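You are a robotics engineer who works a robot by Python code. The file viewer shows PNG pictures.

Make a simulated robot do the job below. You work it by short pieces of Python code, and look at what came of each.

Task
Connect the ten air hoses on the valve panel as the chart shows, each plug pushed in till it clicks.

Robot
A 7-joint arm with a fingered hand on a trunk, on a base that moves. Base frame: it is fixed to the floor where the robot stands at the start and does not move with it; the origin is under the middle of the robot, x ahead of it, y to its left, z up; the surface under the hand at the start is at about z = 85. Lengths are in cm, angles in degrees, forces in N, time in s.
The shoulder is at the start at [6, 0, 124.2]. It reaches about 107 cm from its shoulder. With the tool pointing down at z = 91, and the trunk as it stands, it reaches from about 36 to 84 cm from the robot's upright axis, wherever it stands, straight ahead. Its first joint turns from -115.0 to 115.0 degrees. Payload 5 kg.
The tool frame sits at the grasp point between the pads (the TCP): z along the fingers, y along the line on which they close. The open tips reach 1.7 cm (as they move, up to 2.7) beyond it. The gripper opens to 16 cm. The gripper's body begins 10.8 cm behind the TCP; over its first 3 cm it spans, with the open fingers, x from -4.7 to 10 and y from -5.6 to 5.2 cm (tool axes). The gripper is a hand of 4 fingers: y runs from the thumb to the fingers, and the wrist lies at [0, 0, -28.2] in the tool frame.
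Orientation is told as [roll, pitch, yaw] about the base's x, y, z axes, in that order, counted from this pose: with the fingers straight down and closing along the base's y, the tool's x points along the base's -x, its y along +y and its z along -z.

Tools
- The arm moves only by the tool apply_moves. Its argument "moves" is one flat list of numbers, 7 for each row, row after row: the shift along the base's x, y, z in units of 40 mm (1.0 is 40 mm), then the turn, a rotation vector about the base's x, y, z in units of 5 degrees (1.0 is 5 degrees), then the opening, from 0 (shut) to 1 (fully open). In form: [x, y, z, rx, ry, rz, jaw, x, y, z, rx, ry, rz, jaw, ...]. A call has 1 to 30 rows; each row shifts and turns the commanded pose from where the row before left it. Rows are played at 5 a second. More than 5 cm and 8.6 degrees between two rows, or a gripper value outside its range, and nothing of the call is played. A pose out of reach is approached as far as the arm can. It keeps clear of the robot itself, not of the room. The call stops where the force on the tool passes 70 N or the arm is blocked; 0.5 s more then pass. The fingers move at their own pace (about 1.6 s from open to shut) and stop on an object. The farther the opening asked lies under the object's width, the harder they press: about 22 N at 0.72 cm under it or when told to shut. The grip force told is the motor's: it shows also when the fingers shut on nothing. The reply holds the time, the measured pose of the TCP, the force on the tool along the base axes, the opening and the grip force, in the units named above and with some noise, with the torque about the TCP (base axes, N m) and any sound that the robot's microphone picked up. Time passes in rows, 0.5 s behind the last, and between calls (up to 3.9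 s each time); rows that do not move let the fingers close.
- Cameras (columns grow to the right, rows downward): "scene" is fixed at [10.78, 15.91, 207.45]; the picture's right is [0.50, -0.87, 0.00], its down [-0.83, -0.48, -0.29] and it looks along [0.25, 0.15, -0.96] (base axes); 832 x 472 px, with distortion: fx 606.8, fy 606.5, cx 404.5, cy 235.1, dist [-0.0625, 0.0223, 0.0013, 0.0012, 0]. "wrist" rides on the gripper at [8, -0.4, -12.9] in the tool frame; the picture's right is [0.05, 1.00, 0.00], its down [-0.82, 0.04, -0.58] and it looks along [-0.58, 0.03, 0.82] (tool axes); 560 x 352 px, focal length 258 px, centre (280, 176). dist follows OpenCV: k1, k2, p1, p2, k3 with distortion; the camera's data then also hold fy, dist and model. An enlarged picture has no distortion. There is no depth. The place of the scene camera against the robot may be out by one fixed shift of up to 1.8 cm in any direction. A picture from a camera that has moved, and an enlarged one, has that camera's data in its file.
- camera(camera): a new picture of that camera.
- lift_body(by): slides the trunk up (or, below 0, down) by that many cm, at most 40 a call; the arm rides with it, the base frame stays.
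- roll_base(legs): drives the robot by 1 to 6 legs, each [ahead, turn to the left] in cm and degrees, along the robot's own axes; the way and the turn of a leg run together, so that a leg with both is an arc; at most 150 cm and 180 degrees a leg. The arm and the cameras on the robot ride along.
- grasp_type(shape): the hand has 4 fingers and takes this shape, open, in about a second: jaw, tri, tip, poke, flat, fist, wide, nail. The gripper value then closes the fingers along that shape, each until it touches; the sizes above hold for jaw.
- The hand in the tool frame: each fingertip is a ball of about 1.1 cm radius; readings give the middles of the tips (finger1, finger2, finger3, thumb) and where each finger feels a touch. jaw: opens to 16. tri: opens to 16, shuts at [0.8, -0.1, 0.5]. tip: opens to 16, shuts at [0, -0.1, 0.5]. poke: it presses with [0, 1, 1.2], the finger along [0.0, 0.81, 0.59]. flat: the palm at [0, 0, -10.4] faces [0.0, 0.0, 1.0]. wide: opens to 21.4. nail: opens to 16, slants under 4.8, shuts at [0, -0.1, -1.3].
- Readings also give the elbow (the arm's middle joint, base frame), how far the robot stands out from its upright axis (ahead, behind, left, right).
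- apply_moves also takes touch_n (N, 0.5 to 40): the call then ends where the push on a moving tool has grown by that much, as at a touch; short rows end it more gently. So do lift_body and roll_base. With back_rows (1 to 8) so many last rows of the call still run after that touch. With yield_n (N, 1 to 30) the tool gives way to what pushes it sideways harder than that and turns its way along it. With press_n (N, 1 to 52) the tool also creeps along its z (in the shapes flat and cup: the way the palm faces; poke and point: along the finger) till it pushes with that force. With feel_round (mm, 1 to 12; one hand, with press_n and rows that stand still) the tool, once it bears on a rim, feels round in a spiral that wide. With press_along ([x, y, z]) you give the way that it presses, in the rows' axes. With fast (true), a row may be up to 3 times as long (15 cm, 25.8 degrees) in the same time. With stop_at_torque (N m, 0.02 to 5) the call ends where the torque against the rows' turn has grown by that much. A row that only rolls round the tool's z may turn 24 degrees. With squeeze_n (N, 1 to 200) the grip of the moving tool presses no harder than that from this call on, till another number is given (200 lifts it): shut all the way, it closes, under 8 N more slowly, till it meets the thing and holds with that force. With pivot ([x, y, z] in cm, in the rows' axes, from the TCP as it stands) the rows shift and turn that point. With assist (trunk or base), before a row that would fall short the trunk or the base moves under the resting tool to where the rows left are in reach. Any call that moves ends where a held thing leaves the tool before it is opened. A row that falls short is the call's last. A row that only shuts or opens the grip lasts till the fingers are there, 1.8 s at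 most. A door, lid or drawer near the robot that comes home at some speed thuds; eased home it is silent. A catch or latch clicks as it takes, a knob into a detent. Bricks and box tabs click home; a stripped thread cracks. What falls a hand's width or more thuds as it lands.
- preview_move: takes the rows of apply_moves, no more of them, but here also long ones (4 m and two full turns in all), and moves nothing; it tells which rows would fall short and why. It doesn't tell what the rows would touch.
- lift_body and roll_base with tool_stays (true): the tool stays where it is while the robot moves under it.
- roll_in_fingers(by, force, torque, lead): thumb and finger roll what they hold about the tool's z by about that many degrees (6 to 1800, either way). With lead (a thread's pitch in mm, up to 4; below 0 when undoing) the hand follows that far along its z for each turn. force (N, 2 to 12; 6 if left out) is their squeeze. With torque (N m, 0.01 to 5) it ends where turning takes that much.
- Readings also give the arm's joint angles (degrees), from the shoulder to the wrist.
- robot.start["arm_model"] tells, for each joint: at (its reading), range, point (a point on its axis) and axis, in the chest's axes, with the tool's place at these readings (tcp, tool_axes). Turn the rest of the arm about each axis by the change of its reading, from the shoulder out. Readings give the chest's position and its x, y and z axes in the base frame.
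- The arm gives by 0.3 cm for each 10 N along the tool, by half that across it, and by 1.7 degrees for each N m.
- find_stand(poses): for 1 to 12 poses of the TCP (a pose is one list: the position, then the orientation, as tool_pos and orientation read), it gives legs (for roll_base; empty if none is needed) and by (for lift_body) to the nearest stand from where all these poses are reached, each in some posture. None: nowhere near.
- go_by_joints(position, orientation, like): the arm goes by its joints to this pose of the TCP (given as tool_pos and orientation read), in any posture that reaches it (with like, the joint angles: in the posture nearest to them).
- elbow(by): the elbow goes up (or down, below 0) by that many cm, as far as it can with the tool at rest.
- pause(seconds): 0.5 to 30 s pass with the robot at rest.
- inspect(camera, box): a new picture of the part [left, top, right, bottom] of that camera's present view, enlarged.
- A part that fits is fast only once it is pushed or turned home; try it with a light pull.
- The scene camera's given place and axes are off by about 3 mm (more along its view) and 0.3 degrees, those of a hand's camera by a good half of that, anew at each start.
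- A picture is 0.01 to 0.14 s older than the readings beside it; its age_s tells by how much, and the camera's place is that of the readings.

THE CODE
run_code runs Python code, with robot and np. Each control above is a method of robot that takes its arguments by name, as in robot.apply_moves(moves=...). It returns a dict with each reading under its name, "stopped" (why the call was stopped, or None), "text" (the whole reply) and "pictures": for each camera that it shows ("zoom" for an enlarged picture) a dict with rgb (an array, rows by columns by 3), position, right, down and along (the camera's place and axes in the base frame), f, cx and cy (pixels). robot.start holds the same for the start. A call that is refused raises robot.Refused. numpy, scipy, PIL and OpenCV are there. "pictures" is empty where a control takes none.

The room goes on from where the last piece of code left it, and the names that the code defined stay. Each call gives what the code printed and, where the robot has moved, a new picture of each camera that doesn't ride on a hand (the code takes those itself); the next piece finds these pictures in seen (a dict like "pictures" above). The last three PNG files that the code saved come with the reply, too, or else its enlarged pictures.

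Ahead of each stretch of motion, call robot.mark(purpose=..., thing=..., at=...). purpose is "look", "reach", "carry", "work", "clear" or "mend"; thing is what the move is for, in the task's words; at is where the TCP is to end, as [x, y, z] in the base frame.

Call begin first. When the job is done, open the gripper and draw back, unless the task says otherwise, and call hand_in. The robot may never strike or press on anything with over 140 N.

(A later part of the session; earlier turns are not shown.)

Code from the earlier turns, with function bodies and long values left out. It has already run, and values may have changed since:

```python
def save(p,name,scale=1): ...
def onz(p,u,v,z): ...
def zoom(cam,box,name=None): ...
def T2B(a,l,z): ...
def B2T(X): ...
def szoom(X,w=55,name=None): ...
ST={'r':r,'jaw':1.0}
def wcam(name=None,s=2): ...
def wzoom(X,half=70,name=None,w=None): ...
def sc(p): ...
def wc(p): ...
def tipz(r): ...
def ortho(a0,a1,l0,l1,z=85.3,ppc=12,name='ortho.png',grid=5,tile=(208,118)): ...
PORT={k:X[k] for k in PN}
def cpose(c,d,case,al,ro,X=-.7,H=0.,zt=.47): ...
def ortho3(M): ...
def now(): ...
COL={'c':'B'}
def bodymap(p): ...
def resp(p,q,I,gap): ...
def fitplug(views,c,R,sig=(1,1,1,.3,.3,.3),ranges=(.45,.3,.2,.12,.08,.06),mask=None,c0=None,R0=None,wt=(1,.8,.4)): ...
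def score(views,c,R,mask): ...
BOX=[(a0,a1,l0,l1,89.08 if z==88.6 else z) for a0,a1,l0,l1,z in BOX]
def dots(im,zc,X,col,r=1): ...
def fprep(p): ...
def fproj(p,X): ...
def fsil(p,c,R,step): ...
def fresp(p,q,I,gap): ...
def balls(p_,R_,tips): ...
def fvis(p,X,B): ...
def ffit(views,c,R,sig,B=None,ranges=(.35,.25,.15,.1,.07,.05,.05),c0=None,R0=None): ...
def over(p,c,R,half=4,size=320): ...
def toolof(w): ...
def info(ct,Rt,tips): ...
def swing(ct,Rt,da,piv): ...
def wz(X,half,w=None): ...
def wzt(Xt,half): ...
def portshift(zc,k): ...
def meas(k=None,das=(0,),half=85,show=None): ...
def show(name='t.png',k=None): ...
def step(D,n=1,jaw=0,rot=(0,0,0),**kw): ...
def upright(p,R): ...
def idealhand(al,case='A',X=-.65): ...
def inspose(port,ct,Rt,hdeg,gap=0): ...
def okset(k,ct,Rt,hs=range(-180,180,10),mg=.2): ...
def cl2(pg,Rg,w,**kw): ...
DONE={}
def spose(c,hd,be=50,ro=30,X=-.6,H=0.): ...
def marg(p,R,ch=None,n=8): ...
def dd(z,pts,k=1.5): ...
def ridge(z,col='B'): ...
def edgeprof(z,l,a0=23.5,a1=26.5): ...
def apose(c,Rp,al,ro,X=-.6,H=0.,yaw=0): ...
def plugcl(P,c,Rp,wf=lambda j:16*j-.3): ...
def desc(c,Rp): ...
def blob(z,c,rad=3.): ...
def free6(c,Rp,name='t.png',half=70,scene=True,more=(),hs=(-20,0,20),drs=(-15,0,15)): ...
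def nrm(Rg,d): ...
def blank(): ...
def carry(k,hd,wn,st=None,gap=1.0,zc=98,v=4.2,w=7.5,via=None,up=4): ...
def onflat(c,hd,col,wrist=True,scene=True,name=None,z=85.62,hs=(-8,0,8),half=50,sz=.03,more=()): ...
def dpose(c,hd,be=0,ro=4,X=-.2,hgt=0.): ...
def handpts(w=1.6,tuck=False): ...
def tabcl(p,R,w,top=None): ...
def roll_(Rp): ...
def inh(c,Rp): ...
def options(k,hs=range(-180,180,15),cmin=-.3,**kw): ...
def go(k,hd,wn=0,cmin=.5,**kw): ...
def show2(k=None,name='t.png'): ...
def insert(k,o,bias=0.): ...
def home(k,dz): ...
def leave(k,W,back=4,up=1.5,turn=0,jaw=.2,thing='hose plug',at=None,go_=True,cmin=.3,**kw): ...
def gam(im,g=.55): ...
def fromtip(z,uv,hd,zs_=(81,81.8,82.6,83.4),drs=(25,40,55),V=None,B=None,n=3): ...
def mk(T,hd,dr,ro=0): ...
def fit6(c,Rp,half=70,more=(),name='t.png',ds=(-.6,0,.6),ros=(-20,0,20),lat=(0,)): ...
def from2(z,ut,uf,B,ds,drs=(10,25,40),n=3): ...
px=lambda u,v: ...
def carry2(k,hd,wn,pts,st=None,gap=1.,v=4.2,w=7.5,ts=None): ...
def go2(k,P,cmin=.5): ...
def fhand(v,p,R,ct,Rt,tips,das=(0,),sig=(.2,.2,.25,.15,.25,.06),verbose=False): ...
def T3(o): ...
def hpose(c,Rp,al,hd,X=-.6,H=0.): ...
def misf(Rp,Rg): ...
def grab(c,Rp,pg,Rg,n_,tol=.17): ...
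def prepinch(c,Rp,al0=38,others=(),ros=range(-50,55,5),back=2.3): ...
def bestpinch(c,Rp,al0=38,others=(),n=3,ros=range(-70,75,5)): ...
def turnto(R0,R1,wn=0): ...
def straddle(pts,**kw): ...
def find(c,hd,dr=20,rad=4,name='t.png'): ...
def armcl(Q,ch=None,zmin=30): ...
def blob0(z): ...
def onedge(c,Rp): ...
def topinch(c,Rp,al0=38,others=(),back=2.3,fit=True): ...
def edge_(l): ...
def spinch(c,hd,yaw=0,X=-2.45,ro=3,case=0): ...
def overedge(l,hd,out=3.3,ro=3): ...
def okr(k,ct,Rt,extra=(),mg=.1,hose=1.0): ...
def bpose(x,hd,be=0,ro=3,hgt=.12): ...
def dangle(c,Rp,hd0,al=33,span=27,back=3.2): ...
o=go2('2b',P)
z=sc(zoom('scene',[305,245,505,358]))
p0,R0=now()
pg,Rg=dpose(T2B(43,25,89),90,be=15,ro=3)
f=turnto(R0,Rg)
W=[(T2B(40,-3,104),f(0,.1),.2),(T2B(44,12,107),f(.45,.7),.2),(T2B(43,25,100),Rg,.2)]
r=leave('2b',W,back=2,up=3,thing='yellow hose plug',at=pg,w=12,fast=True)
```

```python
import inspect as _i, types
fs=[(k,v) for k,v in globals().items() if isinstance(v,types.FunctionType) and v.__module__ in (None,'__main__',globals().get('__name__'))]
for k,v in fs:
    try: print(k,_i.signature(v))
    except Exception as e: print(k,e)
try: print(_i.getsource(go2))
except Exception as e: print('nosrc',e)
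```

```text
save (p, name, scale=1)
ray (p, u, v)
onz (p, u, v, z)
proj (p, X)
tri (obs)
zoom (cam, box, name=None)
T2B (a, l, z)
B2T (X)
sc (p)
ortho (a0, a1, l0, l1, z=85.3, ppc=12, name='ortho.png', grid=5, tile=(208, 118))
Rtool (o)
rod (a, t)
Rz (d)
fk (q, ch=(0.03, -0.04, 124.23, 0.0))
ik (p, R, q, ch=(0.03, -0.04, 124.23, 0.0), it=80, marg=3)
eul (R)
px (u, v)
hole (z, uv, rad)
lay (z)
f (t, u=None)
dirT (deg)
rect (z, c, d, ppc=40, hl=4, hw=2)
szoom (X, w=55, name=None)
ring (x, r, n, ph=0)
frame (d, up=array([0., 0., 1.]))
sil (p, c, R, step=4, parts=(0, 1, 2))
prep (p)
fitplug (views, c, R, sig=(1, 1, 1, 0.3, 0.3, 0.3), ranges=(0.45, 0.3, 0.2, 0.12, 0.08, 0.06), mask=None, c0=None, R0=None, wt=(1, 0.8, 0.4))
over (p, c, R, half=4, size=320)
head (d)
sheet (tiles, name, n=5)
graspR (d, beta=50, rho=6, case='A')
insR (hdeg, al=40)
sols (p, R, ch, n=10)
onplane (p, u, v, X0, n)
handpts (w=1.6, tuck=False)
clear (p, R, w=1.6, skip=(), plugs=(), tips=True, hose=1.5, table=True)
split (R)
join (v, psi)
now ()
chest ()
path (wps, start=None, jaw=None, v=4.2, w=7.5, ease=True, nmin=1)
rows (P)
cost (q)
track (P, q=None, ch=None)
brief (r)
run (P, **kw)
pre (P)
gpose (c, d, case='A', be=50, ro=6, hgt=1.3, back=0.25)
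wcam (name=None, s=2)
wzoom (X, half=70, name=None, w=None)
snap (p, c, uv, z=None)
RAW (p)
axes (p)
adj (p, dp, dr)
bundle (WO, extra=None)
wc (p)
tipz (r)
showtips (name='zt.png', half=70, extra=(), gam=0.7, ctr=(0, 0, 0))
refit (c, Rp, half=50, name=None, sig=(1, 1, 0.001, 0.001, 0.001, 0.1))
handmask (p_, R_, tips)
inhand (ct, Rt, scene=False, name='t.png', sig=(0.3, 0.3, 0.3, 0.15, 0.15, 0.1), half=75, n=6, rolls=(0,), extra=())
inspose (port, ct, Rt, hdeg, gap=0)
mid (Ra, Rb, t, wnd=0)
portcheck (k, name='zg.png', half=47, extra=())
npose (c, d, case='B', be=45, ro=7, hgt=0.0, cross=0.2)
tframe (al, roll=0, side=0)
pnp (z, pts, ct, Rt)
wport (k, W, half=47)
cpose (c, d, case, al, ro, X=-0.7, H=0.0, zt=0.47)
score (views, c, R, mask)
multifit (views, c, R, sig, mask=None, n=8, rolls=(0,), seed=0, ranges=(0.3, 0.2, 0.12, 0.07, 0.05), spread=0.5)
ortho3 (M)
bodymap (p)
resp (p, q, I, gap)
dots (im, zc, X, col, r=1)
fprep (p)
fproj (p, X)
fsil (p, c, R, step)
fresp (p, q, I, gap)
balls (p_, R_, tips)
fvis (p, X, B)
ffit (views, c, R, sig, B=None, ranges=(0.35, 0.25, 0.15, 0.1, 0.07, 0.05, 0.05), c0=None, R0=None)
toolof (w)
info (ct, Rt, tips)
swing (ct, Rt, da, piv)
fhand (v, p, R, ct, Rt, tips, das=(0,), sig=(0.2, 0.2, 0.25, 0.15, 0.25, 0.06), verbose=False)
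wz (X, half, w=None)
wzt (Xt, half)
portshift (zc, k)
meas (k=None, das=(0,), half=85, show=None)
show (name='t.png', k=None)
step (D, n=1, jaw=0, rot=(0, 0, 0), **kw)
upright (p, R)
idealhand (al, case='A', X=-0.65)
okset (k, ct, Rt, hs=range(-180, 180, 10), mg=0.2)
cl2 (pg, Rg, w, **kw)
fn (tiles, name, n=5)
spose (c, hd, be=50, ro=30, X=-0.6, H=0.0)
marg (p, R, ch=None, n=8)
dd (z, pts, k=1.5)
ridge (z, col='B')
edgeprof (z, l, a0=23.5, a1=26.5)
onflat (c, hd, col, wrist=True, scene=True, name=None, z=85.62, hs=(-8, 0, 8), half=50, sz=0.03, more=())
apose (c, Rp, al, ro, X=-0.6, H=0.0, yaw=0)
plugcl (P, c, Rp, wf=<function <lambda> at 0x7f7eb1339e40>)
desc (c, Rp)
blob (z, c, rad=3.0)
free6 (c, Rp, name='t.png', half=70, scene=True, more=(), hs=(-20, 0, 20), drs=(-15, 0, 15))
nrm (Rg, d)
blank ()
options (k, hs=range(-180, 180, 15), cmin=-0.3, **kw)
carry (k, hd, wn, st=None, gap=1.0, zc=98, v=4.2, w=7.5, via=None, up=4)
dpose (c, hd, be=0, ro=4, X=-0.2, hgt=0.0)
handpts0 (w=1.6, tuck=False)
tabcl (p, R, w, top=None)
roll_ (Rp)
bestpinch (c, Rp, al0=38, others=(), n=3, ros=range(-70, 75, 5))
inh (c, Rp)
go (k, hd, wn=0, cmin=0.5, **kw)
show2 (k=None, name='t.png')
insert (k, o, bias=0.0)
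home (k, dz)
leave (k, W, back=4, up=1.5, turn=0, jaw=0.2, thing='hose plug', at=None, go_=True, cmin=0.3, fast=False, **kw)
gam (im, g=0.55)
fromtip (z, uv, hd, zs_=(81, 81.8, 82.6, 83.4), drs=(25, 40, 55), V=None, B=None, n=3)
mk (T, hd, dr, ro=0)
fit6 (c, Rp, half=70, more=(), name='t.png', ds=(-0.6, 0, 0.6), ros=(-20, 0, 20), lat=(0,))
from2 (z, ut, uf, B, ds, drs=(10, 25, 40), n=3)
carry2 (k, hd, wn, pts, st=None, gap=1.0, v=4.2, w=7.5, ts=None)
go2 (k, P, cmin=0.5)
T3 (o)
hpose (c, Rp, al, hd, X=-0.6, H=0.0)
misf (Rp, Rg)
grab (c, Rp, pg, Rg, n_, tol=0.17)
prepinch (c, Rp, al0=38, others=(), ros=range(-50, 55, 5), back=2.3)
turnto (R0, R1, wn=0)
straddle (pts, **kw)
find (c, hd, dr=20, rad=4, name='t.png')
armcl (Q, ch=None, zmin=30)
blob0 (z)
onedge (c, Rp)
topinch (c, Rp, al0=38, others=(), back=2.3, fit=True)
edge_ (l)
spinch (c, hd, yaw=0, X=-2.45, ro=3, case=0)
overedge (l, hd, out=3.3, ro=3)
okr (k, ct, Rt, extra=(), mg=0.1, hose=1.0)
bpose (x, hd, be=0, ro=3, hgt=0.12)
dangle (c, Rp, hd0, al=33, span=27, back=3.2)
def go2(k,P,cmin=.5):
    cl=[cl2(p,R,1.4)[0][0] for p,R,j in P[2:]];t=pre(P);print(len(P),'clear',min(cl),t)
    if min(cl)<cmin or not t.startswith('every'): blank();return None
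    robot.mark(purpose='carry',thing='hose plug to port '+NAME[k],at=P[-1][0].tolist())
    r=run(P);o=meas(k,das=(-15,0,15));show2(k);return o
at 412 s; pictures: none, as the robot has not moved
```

```python
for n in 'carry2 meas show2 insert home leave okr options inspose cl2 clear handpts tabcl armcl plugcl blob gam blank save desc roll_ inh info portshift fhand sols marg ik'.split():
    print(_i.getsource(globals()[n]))
print(DONE, {k:np.round(B2T(v),2).tolist() for k,v in PORT.items()}); print(ST.keys())
```

```text
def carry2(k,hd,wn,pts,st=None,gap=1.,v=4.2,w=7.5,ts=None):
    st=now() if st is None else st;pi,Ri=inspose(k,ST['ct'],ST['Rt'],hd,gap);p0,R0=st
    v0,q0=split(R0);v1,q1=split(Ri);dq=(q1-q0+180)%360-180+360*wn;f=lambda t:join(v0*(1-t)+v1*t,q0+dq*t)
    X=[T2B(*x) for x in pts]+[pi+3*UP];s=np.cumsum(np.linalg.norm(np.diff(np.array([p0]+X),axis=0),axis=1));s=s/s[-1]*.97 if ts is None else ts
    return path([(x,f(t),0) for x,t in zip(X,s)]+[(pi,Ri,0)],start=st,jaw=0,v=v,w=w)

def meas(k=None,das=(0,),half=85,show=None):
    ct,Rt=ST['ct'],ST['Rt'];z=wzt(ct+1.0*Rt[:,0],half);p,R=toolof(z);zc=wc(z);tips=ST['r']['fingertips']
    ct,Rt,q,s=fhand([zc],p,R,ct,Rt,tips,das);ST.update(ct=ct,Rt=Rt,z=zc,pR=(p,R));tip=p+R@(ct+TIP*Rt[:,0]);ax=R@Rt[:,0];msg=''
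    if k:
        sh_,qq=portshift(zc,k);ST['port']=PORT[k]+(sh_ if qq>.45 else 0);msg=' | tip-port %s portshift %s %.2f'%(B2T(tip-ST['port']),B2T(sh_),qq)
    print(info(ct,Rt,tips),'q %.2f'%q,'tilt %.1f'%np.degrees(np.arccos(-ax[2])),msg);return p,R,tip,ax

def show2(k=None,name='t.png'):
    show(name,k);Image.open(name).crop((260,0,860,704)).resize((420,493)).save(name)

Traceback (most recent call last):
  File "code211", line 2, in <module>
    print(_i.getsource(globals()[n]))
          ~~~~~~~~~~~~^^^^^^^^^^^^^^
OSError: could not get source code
at 412 s; pictures: none, as the robot has not moved
```

```python
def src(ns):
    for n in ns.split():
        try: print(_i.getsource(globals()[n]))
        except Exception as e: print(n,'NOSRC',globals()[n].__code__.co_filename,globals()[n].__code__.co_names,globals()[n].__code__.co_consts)
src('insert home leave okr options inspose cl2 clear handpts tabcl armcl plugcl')
```

```text
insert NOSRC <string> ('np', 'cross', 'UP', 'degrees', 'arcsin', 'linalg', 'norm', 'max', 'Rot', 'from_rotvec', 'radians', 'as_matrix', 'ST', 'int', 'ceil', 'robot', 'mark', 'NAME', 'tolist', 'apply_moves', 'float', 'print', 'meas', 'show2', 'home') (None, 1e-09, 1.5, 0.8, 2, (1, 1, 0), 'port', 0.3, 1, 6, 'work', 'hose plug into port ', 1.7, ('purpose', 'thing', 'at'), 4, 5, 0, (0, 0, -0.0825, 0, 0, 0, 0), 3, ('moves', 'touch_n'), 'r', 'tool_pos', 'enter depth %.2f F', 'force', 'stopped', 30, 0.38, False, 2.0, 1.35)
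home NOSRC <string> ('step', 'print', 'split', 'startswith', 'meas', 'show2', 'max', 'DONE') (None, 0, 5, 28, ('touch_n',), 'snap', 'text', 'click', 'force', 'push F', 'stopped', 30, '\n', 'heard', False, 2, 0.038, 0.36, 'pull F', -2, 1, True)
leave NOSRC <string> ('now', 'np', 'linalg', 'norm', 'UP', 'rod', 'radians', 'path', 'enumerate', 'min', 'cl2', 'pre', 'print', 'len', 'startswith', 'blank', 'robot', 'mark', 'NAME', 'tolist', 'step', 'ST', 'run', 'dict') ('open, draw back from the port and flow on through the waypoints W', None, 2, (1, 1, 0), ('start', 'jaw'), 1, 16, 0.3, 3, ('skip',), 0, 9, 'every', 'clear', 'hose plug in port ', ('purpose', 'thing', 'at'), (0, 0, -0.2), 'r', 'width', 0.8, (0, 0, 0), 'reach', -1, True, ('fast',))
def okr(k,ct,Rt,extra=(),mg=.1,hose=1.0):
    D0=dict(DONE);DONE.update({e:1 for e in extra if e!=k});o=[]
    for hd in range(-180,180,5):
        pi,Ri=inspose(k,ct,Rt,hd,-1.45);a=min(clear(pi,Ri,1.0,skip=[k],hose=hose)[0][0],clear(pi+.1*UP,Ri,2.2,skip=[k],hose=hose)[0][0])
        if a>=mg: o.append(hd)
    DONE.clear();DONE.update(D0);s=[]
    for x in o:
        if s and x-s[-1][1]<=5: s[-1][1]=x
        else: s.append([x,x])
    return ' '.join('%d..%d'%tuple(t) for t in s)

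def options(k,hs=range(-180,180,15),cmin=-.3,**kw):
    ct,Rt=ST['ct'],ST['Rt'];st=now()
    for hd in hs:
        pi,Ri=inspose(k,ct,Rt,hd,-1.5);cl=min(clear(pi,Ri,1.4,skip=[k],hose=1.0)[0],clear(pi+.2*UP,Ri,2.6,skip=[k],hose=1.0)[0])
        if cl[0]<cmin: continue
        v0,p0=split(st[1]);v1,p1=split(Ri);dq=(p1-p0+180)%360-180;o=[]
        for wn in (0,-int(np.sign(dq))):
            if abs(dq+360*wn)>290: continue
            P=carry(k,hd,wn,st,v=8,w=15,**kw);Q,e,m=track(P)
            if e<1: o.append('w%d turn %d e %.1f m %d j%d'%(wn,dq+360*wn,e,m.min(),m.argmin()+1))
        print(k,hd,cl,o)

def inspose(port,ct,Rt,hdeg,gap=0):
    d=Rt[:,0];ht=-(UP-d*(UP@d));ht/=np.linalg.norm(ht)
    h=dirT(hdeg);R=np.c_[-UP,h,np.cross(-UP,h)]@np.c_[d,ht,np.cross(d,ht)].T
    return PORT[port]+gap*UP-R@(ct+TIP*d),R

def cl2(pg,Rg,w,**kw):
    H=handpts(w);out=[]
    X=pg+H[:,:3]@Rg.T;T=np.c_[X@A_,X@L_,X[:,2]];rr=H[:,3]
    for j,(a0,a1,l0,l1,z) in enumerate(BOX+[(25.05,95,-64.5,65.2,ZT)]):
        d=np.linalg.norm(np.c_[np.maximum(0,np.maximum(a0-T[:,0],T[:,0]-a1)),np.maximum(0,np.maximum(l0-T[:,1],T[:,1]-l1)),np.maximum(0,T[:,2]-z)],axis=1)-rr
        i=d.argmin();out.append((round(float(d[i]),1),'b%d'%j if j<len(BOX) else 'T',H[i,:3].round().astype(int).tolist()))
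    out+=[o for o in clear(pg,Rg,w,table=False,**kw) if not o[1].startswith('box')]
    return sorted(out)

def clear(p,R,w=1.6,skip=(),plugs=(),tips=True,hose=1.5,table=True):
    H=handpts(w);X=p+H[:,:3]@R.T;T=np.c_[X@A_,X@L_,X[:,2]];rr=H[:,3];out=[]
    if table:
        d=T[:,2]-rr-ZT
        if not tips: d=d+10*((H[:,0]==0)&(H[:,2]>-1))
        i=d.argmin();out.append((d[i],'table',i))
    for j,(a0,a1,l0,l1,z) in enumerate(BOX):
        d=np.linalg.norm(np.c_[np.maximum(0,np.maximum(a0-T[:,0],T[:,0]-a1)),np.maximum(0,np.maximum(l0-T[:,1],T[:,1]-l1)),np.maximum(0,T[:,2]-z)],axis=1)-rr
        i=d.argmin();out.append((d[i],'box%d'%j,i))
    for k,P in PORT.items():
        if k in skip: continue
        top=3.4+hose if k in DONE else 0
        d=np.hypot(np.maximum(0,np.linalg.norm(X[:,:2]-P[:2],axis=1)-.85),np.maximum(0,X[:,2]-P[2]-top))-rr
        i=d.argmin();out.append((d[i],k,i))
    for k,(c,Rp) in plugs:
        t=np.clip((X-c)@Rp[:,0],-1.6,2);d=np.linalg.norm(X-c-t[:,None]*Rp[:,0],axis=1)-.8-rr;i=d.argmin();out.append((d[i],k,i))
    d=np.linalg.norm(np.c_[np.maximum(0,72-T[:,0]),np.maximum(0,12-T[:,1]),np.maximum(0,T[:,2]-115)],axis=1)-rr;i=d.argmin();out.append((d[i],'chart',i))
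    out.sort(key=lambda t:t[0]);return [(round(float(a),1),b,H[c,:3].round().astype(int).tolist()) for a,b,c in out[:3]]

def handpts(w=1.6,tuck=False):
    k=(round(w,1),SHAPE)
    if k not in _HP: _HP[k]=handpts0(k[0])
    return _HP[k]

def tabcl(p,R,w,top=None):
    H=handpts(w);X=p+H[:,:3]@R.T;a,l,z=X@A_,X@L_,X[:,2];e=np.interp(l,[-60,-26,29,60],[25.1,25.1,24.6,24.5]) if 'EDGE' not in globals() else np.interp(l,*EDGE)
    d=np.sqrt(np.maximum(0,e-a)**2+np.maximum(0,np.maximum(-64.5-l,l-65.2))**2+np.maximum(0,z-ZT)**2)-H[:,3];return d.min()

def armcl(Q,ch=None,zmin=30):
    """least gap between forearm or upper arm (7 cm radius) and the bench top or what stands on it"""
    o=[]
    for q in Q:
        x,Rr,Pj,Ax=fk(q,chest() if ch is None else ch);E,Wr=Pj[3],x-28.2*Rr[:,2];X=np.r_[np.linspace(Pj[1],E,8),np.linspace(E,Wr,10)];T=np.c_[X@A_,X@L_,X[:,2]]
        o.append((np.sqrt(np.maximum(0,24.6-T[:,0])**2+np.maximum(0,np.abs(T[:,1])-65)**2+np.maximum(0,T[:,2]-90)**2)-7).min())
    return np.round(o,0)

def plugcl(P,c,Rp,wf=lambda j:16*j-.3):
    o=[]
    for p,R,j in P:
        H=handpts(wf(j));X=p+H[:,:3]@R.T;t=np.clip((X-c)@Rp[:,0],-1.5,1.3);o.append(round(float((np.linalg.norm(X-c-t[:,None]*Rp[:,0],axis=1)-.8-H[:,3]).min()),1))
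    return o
at 412 s; pictures: none, as the robot has not moved
```

```python
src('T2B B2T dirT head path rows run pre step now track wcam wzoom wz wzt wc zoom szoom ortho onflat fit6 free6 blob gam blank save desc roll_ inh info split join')
print(DONE, {k:np.round(B2T(v),2).tolist() for k,v in PORT.items()}); print(ST.keys())
```

```text
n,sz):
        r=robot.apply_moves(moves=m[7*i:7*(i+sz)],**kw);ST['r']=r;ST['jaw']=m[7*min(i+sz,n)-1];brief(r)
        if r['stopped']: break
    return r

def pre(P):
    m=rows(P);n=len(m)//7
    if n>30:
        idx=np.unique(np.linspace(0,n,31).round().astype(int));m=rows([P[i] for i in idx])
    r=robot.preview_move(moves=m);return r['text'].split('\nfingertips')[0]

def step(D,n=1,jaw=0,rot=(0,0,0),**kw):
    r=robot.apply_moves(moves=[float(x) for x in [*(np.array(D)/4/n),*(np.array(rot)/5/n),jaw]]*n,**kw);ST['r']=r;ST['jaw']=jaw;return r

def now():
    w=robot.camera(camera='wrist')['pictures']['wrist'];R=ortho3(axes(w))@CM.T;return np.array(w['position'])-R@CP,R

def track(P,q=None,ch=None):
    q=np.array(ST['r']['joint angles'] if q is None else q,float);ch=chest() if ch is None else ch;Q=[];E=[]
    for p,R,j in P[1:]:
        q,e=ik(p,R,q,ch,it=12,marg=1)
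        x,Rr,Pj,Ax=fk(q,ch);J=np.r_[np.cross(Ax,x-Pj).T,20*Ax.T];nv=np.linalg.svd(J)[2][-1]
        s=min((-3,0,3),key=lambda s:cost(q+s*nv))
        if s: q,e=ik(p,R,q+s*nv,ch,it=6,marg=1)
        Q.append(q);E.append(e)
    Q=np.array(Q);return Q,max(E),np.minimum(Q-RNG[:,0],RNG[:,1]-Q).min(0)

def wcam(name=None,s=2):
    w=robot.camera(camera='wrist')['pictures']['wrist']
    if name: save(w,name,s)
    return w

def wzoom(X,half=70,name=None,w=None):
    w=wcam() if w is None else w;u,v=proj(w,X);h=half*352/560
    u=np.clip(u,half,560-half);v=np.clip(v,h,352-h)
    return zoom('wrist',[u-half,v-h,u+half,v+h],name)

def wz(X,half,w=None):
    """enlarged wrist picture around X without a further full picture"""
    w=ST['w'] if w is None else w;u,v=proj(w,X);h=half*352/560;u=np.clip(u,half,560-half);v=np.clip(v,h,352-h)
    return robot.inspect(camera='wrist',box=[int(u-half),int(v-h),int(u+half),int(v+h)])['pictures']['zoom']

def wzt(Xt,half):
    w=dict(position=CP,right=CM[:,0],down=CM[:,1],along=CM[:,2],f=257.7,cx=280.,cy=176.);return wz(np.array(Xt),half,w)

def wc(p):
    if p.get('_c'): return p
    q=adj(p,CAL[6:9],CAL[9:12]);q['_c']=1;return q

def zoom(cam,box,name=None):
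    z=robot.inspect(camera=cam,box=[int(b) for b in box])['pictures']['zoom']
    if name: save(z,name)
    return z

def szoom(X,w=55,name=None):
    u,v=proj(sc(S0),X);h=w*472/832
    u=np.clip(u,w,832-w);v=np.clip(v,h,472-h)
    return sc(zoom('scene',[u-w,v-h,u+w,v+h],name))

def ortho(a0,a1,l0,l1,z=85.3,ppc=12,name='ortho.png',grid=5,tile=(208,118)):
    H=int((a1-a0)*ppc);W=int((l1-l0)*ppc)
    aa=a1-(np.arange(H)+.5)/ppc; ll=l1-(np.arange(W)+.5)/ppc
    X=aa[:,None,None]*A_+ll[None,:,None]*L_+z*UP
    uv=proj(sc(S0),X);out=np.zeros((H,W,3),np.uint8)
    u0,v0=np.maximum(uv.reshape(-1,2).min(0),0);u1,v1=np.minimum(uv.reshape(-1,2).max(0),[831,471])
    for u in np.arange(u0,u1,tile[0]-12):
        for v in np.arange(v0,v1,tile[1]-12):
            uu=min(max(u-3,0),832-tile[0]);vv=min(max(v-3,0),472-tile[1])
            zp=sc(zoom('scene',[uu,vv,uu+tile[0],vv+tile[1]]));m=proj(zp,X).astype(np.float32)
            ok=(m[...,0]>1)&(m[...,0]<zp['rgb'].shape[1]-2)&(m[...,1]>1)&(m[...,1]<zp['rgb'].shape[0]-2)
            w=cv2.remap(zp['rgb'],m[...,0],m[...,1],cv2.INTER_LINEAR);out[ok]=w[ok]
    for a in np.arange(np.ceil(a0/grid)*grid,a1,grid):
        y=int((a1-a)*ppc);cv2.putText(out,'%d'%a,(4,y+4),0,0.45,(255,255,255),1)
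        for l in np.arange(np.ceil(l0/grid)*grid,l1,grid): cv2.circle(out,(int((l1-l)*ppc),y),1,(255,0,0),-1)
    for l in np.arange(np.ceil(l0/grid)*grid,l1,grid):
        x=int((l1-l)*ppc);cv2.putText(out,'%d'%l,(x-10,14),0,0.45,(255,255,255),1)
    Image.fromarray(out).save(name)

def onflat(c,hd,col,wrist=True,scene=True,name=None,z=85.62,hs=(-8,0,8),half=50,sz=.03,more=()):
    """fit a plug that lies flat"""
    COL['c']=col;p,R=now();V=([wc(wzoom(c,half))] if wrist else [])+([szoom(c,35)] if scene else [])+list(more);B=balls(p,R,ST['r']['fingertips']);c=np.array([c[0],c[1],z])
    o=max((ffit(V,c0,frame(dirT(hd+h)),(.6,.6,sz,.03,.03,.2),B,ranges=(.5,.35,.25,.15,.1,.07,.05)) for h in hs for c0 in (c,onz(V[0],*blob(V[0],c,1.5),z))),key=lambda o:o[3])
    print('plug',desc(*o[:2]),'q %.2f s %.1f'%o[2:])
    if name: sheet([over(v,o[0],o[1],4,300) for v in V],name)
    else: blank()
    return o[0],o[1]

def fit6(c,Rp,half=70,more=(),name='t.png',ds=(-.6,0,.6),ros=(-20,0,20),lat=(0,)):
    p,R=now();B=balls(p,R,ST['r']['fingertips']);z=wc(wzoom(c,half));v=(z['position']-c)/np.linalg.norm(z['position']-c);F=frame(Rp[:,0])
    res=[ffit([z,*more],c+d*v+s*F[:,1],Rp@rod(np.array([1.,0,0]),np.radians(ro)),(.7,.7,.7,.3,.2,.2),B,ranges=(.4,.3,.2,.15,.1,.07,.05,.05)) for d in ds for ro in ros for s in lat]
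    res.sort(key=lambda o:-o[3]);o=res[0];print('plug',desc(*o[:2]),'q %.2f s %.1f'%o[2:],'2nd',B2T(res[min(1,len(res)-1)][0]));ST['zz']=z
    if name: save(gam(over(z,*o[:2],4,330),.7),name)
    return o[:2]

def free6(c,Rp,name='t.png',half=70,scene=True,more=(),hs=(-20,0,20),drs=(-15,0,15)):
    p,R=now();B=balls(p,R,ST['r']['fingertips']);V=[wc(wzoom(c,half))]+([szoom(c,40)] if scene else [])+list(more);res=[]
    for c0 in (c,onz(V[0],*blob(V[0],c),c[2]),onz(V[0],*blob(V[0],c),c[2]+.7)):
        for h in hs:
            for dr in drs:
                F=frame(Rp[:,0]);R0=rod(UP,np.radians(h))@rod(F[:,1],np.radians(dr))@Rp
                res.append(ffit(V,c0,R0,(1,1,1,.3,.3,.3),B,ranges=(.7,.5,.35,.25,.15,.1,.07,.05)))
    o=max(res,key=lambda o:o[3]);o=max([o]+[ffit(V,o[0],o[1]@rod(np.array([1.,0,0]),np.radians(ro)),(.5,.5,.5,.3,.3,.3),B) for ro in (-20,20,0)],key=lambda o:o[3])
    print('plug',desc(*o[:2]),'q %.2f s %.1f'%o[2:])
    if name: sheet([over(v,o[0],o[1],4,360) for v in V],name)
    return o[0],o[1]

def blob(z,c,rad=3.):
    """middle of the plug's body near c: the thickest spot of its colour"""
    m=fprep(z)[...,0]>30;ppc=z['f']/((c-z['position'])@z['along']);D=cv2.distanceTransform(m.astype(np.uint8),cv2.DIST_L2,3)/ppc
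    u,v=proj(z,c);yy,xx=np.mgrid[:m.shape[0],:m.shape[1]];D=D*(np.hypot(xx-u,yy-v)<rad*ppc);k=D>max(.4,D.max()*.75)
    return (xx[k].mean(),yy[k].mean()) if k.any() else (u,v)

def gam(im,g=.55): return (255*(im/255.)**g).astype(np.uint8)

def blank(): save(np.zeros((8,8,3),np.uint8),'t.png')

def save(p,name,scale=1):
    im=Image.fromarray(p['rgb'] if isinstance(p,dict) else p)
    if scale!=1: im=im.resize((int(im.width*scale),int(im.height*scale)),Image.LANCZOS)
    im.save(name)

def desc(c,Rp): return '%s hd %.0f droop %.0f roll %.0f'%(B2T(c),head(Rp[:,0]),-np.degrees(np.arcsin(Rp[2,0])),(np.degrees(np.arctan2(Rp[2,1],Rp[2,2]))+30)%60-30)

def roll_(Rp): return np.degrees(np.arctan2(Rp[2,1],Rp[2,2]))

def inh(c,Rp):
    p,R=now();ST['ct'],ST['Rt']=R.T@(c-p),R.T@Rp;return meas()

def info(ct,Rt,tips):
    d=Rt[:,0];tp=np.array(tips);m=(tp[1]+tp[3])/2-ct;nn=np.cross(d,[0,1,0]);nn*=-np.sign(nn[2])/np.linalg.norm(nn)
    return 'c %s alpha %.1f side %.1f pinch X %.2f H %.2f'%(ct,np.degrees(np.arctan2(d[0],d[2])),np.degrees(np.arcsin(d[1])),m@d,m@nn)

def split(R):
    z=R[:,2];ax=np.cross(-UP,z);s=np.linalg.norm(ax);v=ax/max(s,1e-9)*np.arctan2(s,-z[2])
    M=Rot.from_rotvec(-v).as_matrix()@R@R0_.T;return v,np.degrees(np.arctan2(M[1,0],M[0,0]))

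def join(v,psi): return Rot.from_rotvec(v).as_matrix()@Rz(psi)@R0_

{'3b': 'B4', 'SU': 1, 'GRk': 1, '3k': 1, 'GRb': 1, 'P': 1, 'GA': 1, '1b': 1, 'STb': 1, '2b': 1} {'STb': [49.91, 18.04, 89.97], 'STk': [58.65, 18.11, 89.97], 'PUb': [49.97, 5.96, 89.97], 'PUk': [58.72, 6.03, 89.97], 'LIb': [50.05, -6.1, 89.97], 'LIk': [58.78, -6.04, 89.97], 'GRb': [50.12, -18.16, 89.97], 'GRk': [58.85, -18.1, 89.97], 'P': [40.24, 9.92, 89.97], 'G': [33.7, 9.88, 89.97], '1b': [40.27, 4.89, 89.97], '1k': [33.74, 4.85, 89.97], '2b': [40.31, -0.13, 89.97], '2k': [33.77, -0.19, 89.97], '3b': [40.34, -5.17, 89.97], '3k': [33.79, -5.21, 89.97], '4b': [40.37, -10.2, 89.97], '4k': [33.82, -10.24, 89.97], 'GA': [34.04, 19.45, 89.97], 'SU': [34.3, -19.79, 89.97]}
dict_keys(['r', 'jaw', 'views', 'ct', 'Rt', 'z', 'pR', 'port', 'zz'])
at 412 s; pictures: none, as the robot has not moved
```

```python
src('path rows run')
COL['c']='Y'
ortho(15,70,-15,45,z=87.5,ppc=14,name='o.png')
w=wcam('w.png',2)
z=wzoom(T2B(43.5,23.8,88),60,'z.png')
print(ST['r']['text'])
```

```text
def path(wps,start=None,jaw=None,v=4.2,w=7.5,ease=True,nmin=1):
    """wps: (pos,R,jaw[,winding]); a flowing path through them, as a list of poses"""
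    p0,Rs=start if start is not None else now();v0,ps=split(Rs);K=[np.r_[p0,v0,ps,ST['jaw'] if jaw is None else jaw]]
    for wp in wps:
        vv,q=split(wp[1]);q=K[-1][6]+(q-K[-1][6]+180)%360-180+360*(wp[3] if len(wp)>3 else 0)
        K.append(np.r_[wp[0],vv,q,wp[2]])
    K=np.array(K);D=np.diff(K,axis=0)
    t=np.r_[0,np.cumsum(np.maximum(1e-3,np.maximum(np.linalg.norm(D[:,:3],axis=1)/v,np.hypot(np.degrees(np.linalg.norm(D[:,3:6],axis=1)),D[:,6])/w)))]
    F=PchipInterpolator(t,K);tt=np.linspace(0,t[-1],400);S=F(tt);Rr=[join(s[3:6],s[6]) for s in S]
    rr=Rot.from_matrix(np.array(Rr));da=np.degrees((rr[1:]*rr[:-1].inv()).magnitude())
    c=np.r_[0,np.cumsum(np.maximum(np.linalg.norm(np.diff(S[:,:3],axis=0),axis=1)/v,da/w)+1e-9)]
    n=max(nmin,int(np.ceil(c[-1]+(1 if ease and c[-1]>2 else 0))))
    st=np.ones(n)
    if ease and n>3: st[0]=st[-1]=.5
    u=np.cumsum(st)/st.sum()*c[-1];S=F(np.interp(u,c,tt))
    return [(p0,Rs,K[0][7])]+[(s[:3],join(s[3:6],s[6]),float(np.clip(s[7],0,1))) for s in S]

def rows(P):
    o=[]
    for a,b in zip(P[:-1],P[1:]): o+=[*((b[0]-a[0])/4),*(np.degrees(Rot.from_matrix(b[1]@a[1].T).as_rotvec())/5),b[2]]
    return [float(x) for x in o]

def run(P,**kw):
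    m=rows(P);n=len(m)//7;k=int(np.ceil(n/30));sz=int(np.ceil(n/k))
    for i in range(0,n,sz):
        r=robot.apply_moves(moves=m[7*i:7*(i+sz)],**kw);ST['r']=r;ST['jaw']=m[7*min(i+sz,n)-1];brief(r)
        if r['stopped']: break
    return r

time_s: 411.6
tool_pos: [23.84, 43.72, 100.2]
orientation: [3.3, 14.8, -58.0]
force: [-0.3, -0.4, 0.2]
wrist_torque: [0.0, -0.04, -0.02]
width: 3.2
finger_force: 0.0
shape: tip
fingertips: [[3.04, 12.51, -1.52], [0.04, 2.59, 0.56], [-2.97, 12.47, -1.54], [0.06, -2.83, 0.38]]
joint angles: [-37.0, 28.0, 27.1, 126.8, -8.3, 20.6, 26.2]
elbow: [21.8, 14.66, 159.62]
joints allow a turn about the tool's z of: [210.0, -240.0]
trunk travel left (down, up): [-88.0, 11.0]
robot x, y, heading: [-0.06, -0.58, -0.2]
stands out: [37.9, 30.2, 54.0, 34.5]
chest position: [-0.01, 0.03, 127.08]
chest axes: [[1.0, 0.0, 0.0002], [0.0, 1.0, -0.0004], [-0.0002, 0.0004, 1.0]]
at 412 s; pictures: o.png, w.png, z.png
```

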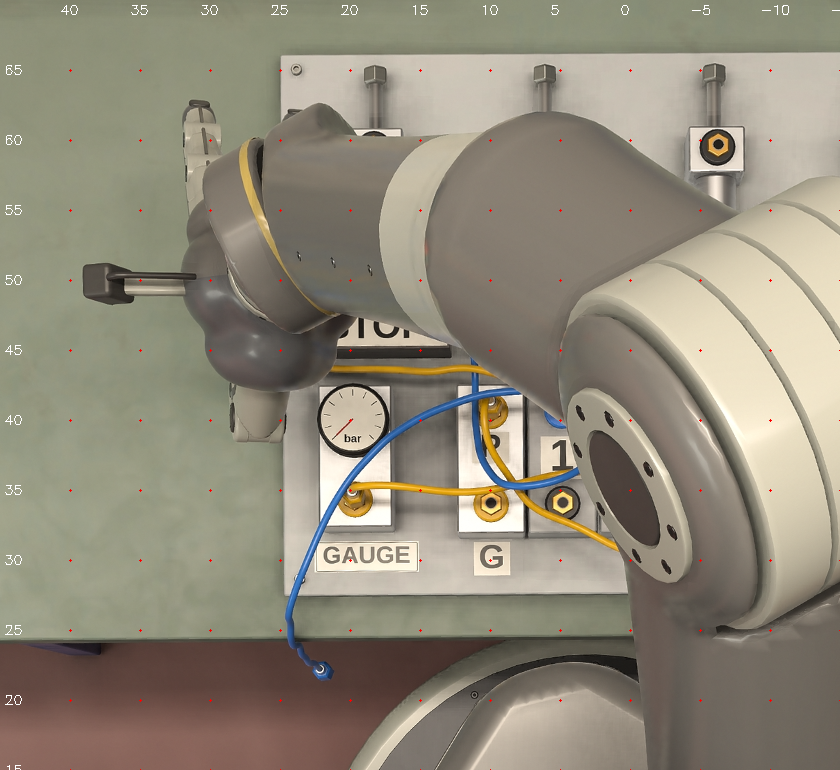

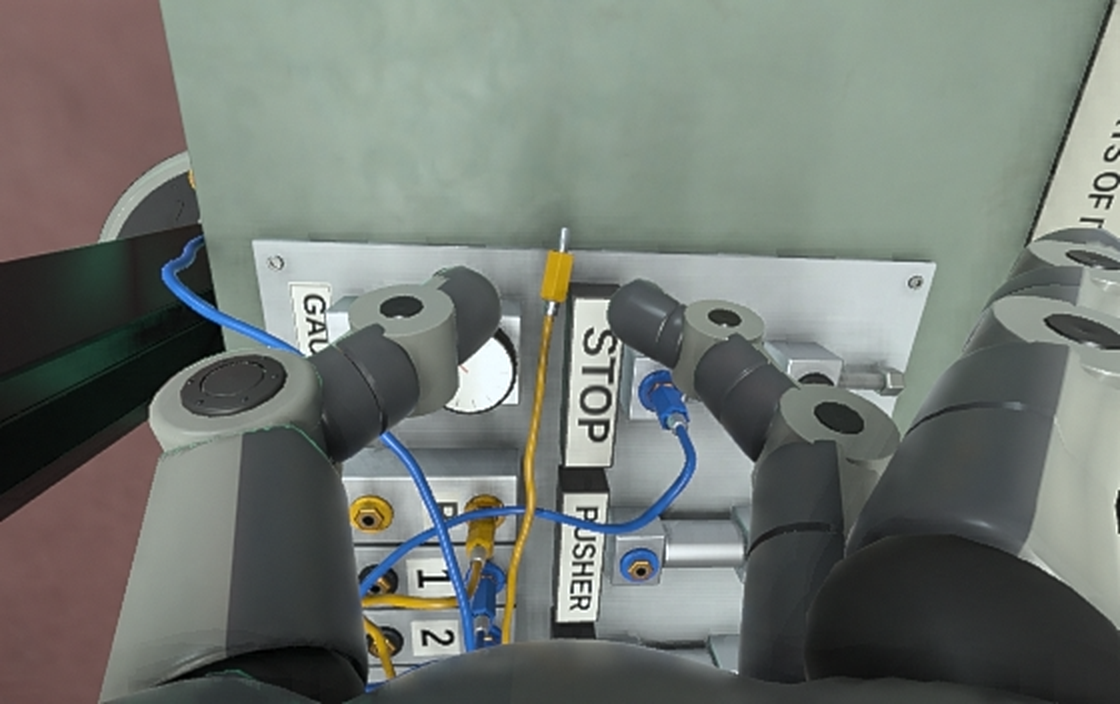

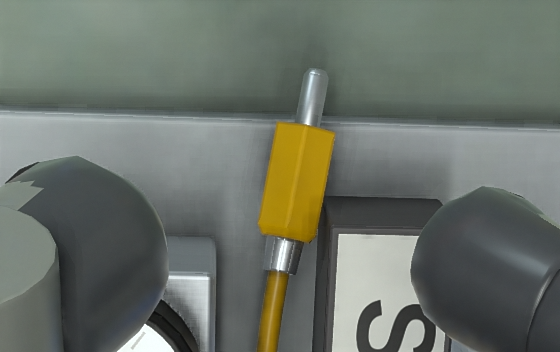

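```python
zc=wc(wzoom(T2B(43.5,23.8,88),50));save(zc,'z.png',2)
p,R=now();B=balls(p,R,ST['r']['fingertips'])
print(zc['rgb'].shape)
zc0=wc(z)
c,Rp=from2(zc0,(316,69),(281,274),B,(86.7,87.5,88.5,89.5,90.5,91.5,92.5),drs=(0,15,30),n=8)
c,Rp=fit6(c,Rp,half=50,ds=(-1,-.5,0,.5,1))
```

```text
(352, 560, 3)
[44.06 23.54 87.  ] hd 80 droop 17 roll 23 q 0.94 s 4.09
[44.06 23.54 87.01] hd 80 droop 18 roll 23 q 0.95 s 4.09
[44.06 23.54 87.  ] hd 80 droop 17 roll 24 q 0.95 s 4.09
[44.06 23.53 86.97] hd 80 droop 17 roll 23 q 0.96 s 4.09
[44.06 23.54 86.99] hd 80 droop 17 roll 23 q 0.96 s 4.08
[44.06 23.54 87.  ] hd 80 droop 17 roll 23 q 0.96 s 4.08
[44.06 23.53 86.98] hd 81 droop 17 roll 23 q 0.96 s 4.08
[44.06 23.53 86.97] hd 80 droop 17 roll 23 q 0.96 s 4.08
plug [44.06 23.54 87.01] hd 81 droop 17 roll 23 q 0.98 s 4.1 2nd [44.06 23.54 87.01]
at 412 s; pictures: z.png, t.png
```

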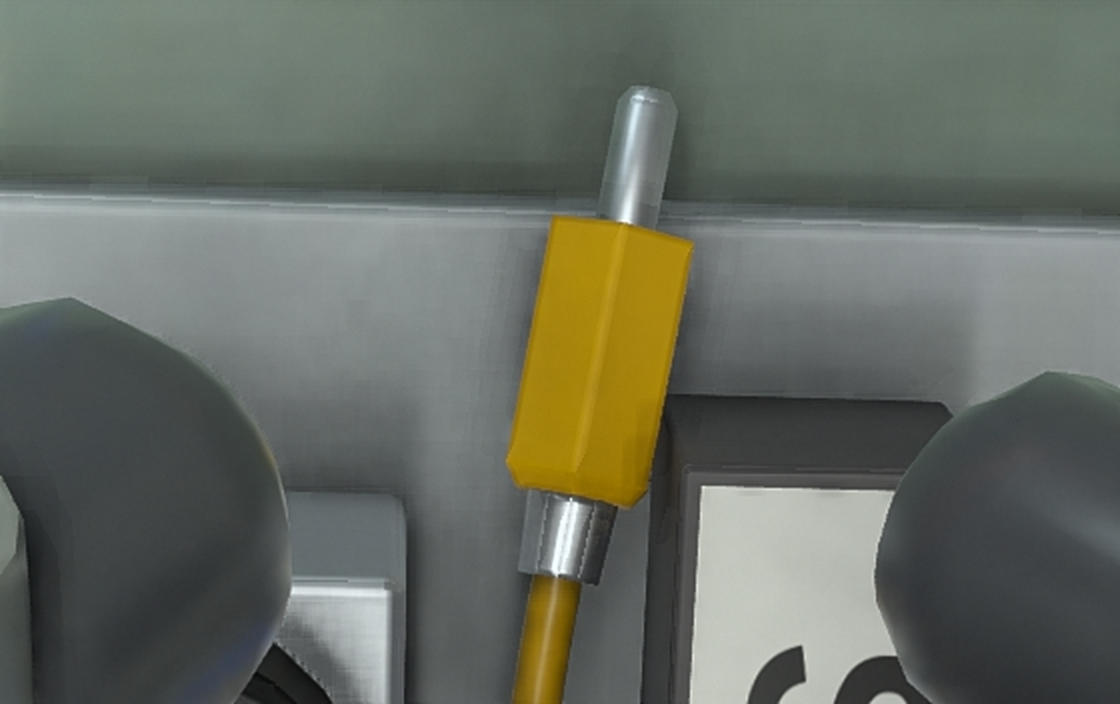

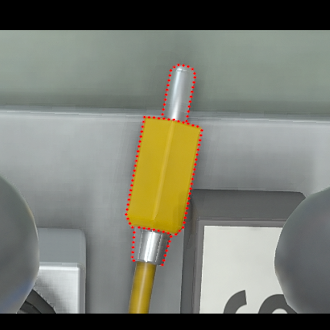

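```python
for j,b in enumerate(BOX): print(j,b)
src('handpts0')
out=[];r0=roll_(Rp)
for al in (40,46,52,58,64,70,76):
    best=[]
    for ro in (-5,2,9,16,23):
        for yw in (-21,-14,-7,0,7,14,21):
            for X in (-.6,-.3,0,.3):
                for H in (0,.15):
                    pg,Rg=apose(c,Rp,al,ro,X,H,yw)
                    k=min(cl2(pg,Rg,2.0)[0],cl2(pg,Rg,1.3)[0]);best.append((k[0],ro,yw,X,H,k[1:]))
    best.sort(key=lambda t:-t[0]+abs(t[2])*.003+t[3]*.05)
    print(al);[print('   ',b) for b in best[:4]]
blank()
```

```text
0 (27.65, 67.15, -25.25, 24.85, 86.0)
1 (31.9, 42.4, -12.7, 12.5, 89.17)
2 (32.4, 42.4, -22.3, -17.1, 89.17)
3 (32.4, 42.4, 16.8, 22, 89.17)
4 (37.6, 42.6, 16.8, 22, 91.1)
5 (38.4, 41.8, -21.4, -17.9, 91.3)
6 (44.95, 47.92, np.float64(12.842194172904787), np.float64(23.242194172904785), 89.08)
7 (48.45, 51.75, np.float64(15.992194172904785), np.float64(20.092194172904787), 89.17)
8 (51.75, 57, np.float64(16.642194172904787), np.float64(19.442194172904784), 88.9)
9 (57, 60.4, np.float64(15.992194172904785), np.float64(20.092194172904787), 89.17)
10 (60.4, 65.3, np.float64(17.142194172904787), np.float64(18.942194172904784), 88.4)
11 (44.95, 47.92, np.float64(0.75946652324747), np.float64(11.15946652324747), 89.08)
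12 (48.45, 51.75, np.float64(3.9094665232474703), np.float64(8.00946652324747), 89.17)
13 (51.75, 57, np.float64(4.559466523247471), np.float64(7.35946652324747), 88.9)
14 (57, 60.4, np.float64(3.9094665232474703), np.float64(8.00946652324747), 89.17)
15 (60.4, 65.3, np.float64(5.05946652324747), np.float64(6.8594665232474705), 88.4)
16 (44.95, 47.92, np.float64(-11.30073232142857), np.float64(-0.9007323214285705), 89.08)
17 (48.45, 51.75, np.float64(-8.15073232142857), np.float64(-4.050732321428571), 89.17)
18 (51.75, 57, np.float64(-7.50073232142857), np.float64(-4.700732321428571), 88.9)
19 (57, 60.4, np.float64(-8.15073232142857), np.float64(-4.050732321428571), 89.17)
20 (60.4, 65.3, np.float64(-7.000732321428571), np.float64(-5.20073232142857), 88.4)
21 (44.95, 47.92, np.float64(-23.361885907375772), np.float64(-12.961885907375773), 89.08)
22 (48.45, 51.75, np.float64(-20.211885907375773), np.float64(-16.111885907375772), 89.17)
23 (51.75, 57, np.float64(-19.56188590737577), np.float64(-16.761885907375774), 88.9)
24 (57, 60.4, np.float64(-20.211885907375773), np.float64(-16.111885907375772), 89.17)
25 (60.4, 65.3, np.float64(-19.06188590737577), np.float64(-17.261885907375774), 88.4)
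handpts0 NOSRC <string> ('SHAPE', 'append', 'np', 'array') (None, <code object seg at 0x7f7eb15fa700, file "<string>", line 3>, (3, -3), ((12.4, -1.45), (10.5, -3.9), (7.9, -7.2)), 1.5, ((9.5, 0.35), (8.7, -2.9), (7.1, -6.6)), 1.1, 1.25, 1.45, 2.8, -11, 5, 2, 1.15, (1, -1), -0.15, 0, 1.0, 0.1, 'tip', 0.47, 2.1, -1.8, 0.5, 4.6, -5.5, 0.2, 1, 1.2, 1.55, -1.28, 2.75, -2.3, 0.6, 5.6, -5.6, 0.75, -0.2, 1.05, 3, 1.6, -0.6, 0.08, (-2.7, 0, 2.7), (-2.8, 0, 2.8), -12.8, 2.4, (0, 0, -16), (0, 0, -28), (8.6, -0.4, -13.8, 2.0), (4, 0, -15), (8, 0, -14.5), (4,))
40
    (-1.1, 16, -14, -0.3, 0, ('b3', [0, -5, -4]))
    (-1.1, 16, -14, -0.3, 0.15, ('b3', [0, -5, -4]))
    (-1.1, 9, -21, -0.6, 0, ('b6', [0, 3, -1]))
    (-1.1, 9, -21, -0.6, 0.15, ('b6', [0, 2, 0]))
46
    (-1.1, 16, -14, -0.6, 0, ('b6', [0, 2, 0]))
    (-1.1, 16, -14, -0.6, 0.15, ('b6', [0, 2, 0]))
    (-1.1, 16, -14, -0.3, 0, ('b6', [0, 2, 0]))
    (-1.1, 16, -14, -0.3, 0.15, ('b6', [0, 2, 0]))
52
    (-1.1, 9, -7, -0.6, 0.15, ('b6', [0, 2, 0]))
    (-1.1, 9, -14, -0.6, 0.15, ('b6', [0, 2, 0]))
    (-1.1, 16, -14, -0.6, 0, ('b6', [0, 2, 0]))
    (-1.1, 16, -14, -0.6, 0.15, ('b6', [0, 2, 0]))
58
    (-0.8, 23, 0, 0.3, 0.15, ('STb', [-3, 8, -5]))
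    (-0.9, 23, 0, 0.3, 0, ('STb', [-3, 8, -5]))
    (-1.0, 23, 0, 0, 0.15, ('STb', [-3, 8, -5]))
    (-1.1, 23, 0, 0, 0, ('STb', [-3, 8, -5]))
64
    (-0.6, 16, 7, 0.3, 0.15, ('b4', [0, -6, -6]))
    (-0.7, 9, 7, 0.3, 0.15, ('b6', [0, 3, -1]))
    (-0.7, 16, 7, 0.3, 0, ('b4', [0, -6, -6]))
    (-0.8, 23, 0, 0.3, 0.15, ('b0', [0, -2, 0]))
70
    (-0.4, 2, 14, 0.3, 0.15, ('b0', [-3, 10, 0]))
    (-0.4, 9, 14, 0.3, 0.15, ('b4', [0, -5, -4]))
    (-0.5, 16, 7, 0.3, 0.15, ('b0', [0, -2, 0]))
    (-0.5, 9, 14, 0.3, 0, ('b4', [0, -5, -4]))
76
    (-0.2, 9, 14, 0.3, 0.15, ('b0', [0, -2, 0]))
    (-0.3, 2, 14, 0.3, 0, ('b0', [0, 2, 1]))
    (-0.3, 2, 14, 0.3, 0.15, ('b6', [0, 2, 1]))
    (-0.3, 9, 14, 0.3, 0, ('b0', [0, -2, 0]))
at 412 s; pictures: t.png
```

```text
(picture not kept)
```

```python
for nm,uv,zz in [('lab top corner',(680,468),89.08),('lab base corner',(665,395),86),('lab base far',(945,403),86),('lab top far',(890,472),89.08),('blk top corner',(395,583),89.17),('blk base',(402,497),86),('plate edge',(400,203),86)]:
    print(nm,B2T(onz(zc,uv[0]/2,uv[1]/2,zz)))
w=wc(wcam())
z2=wc(wzoom(T2B(39,15,92),110));save(z2,'z.png',2)
s=szoom(T2B(38,15,92),60);save(s,'s.png',1.3)
print(B2T(w['position']),B2T(s['position']))
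H=handpts(1.4);print(H[H[:,2]>-3].round(2))
```

```text
lab top corner [44.72 23.07 89.08]
lab base corner [44.84 23.05 86.  ]
lab base far [47.72 23.07 86.  ]
lab top far [46.66 23.1  89.08]
blk top corner [42.14 21.92 89.17]
blk base [42.2  21.89 86.  ]
plate edge [42.1  24.88 86.  ]
[ 42.06  29.5  114.69] [ 16.42   7.84 207.95]
[[ 3.   12.4  -1.45  1.1 ]
 [ 3.   11.77 -2.27  1.15]
 [ 3.    9.5   0.35  1.1 ]
 [ 3.    9.23 -0.73  1.15]
 [ 3.    8.97 -1.82  1.2 ]
 [ 3.    8.7  -2.9   1.25]
 [ 3.    8.7  -2.9   1.25]
 [-3.   12.4  -1.45  1.1 ]
 [-3.   11.77 -2.27  1.15]
 [-3.    9.5   0.35  1.1 ]
 [-3.    9.23 -0.73  1.15]
 [-3.    8.97 -1.82  1.2 ]
 [-3.    8.7  -2.9   1.25]
 [-3.    8.7  -2.9   1.25]
 [ 0.    1.7   0.57  1.05]
 [ 0.    2.4  -0.22  1.1 ]
 [ 0.    3.1  -1.01  1.15]
 [ 0.    3.8  -1.8   1.2 ]
 [ 0.    3.8  -1.8   1.2 ]
 [-0.6   1.9   1.77  0.08]
 [ 0.6   1.9   1.77  0.08]
 [ 0.   -2.    0.37  1.15]
 [ 0.   -2.7  -0.35  1.23]
 [ 0.   -3.4  -1.08  1.3 ]
 [ 0.   -4.1  -1.8   1.38]
 [ 0.   -4.1  -1.8   1.38]
 [-0.69 -2.2   1.92  0.08]
 [ 0.69 -2.2   1.92  0.08]]
at 412 s; pictures: z.png, s.png
```

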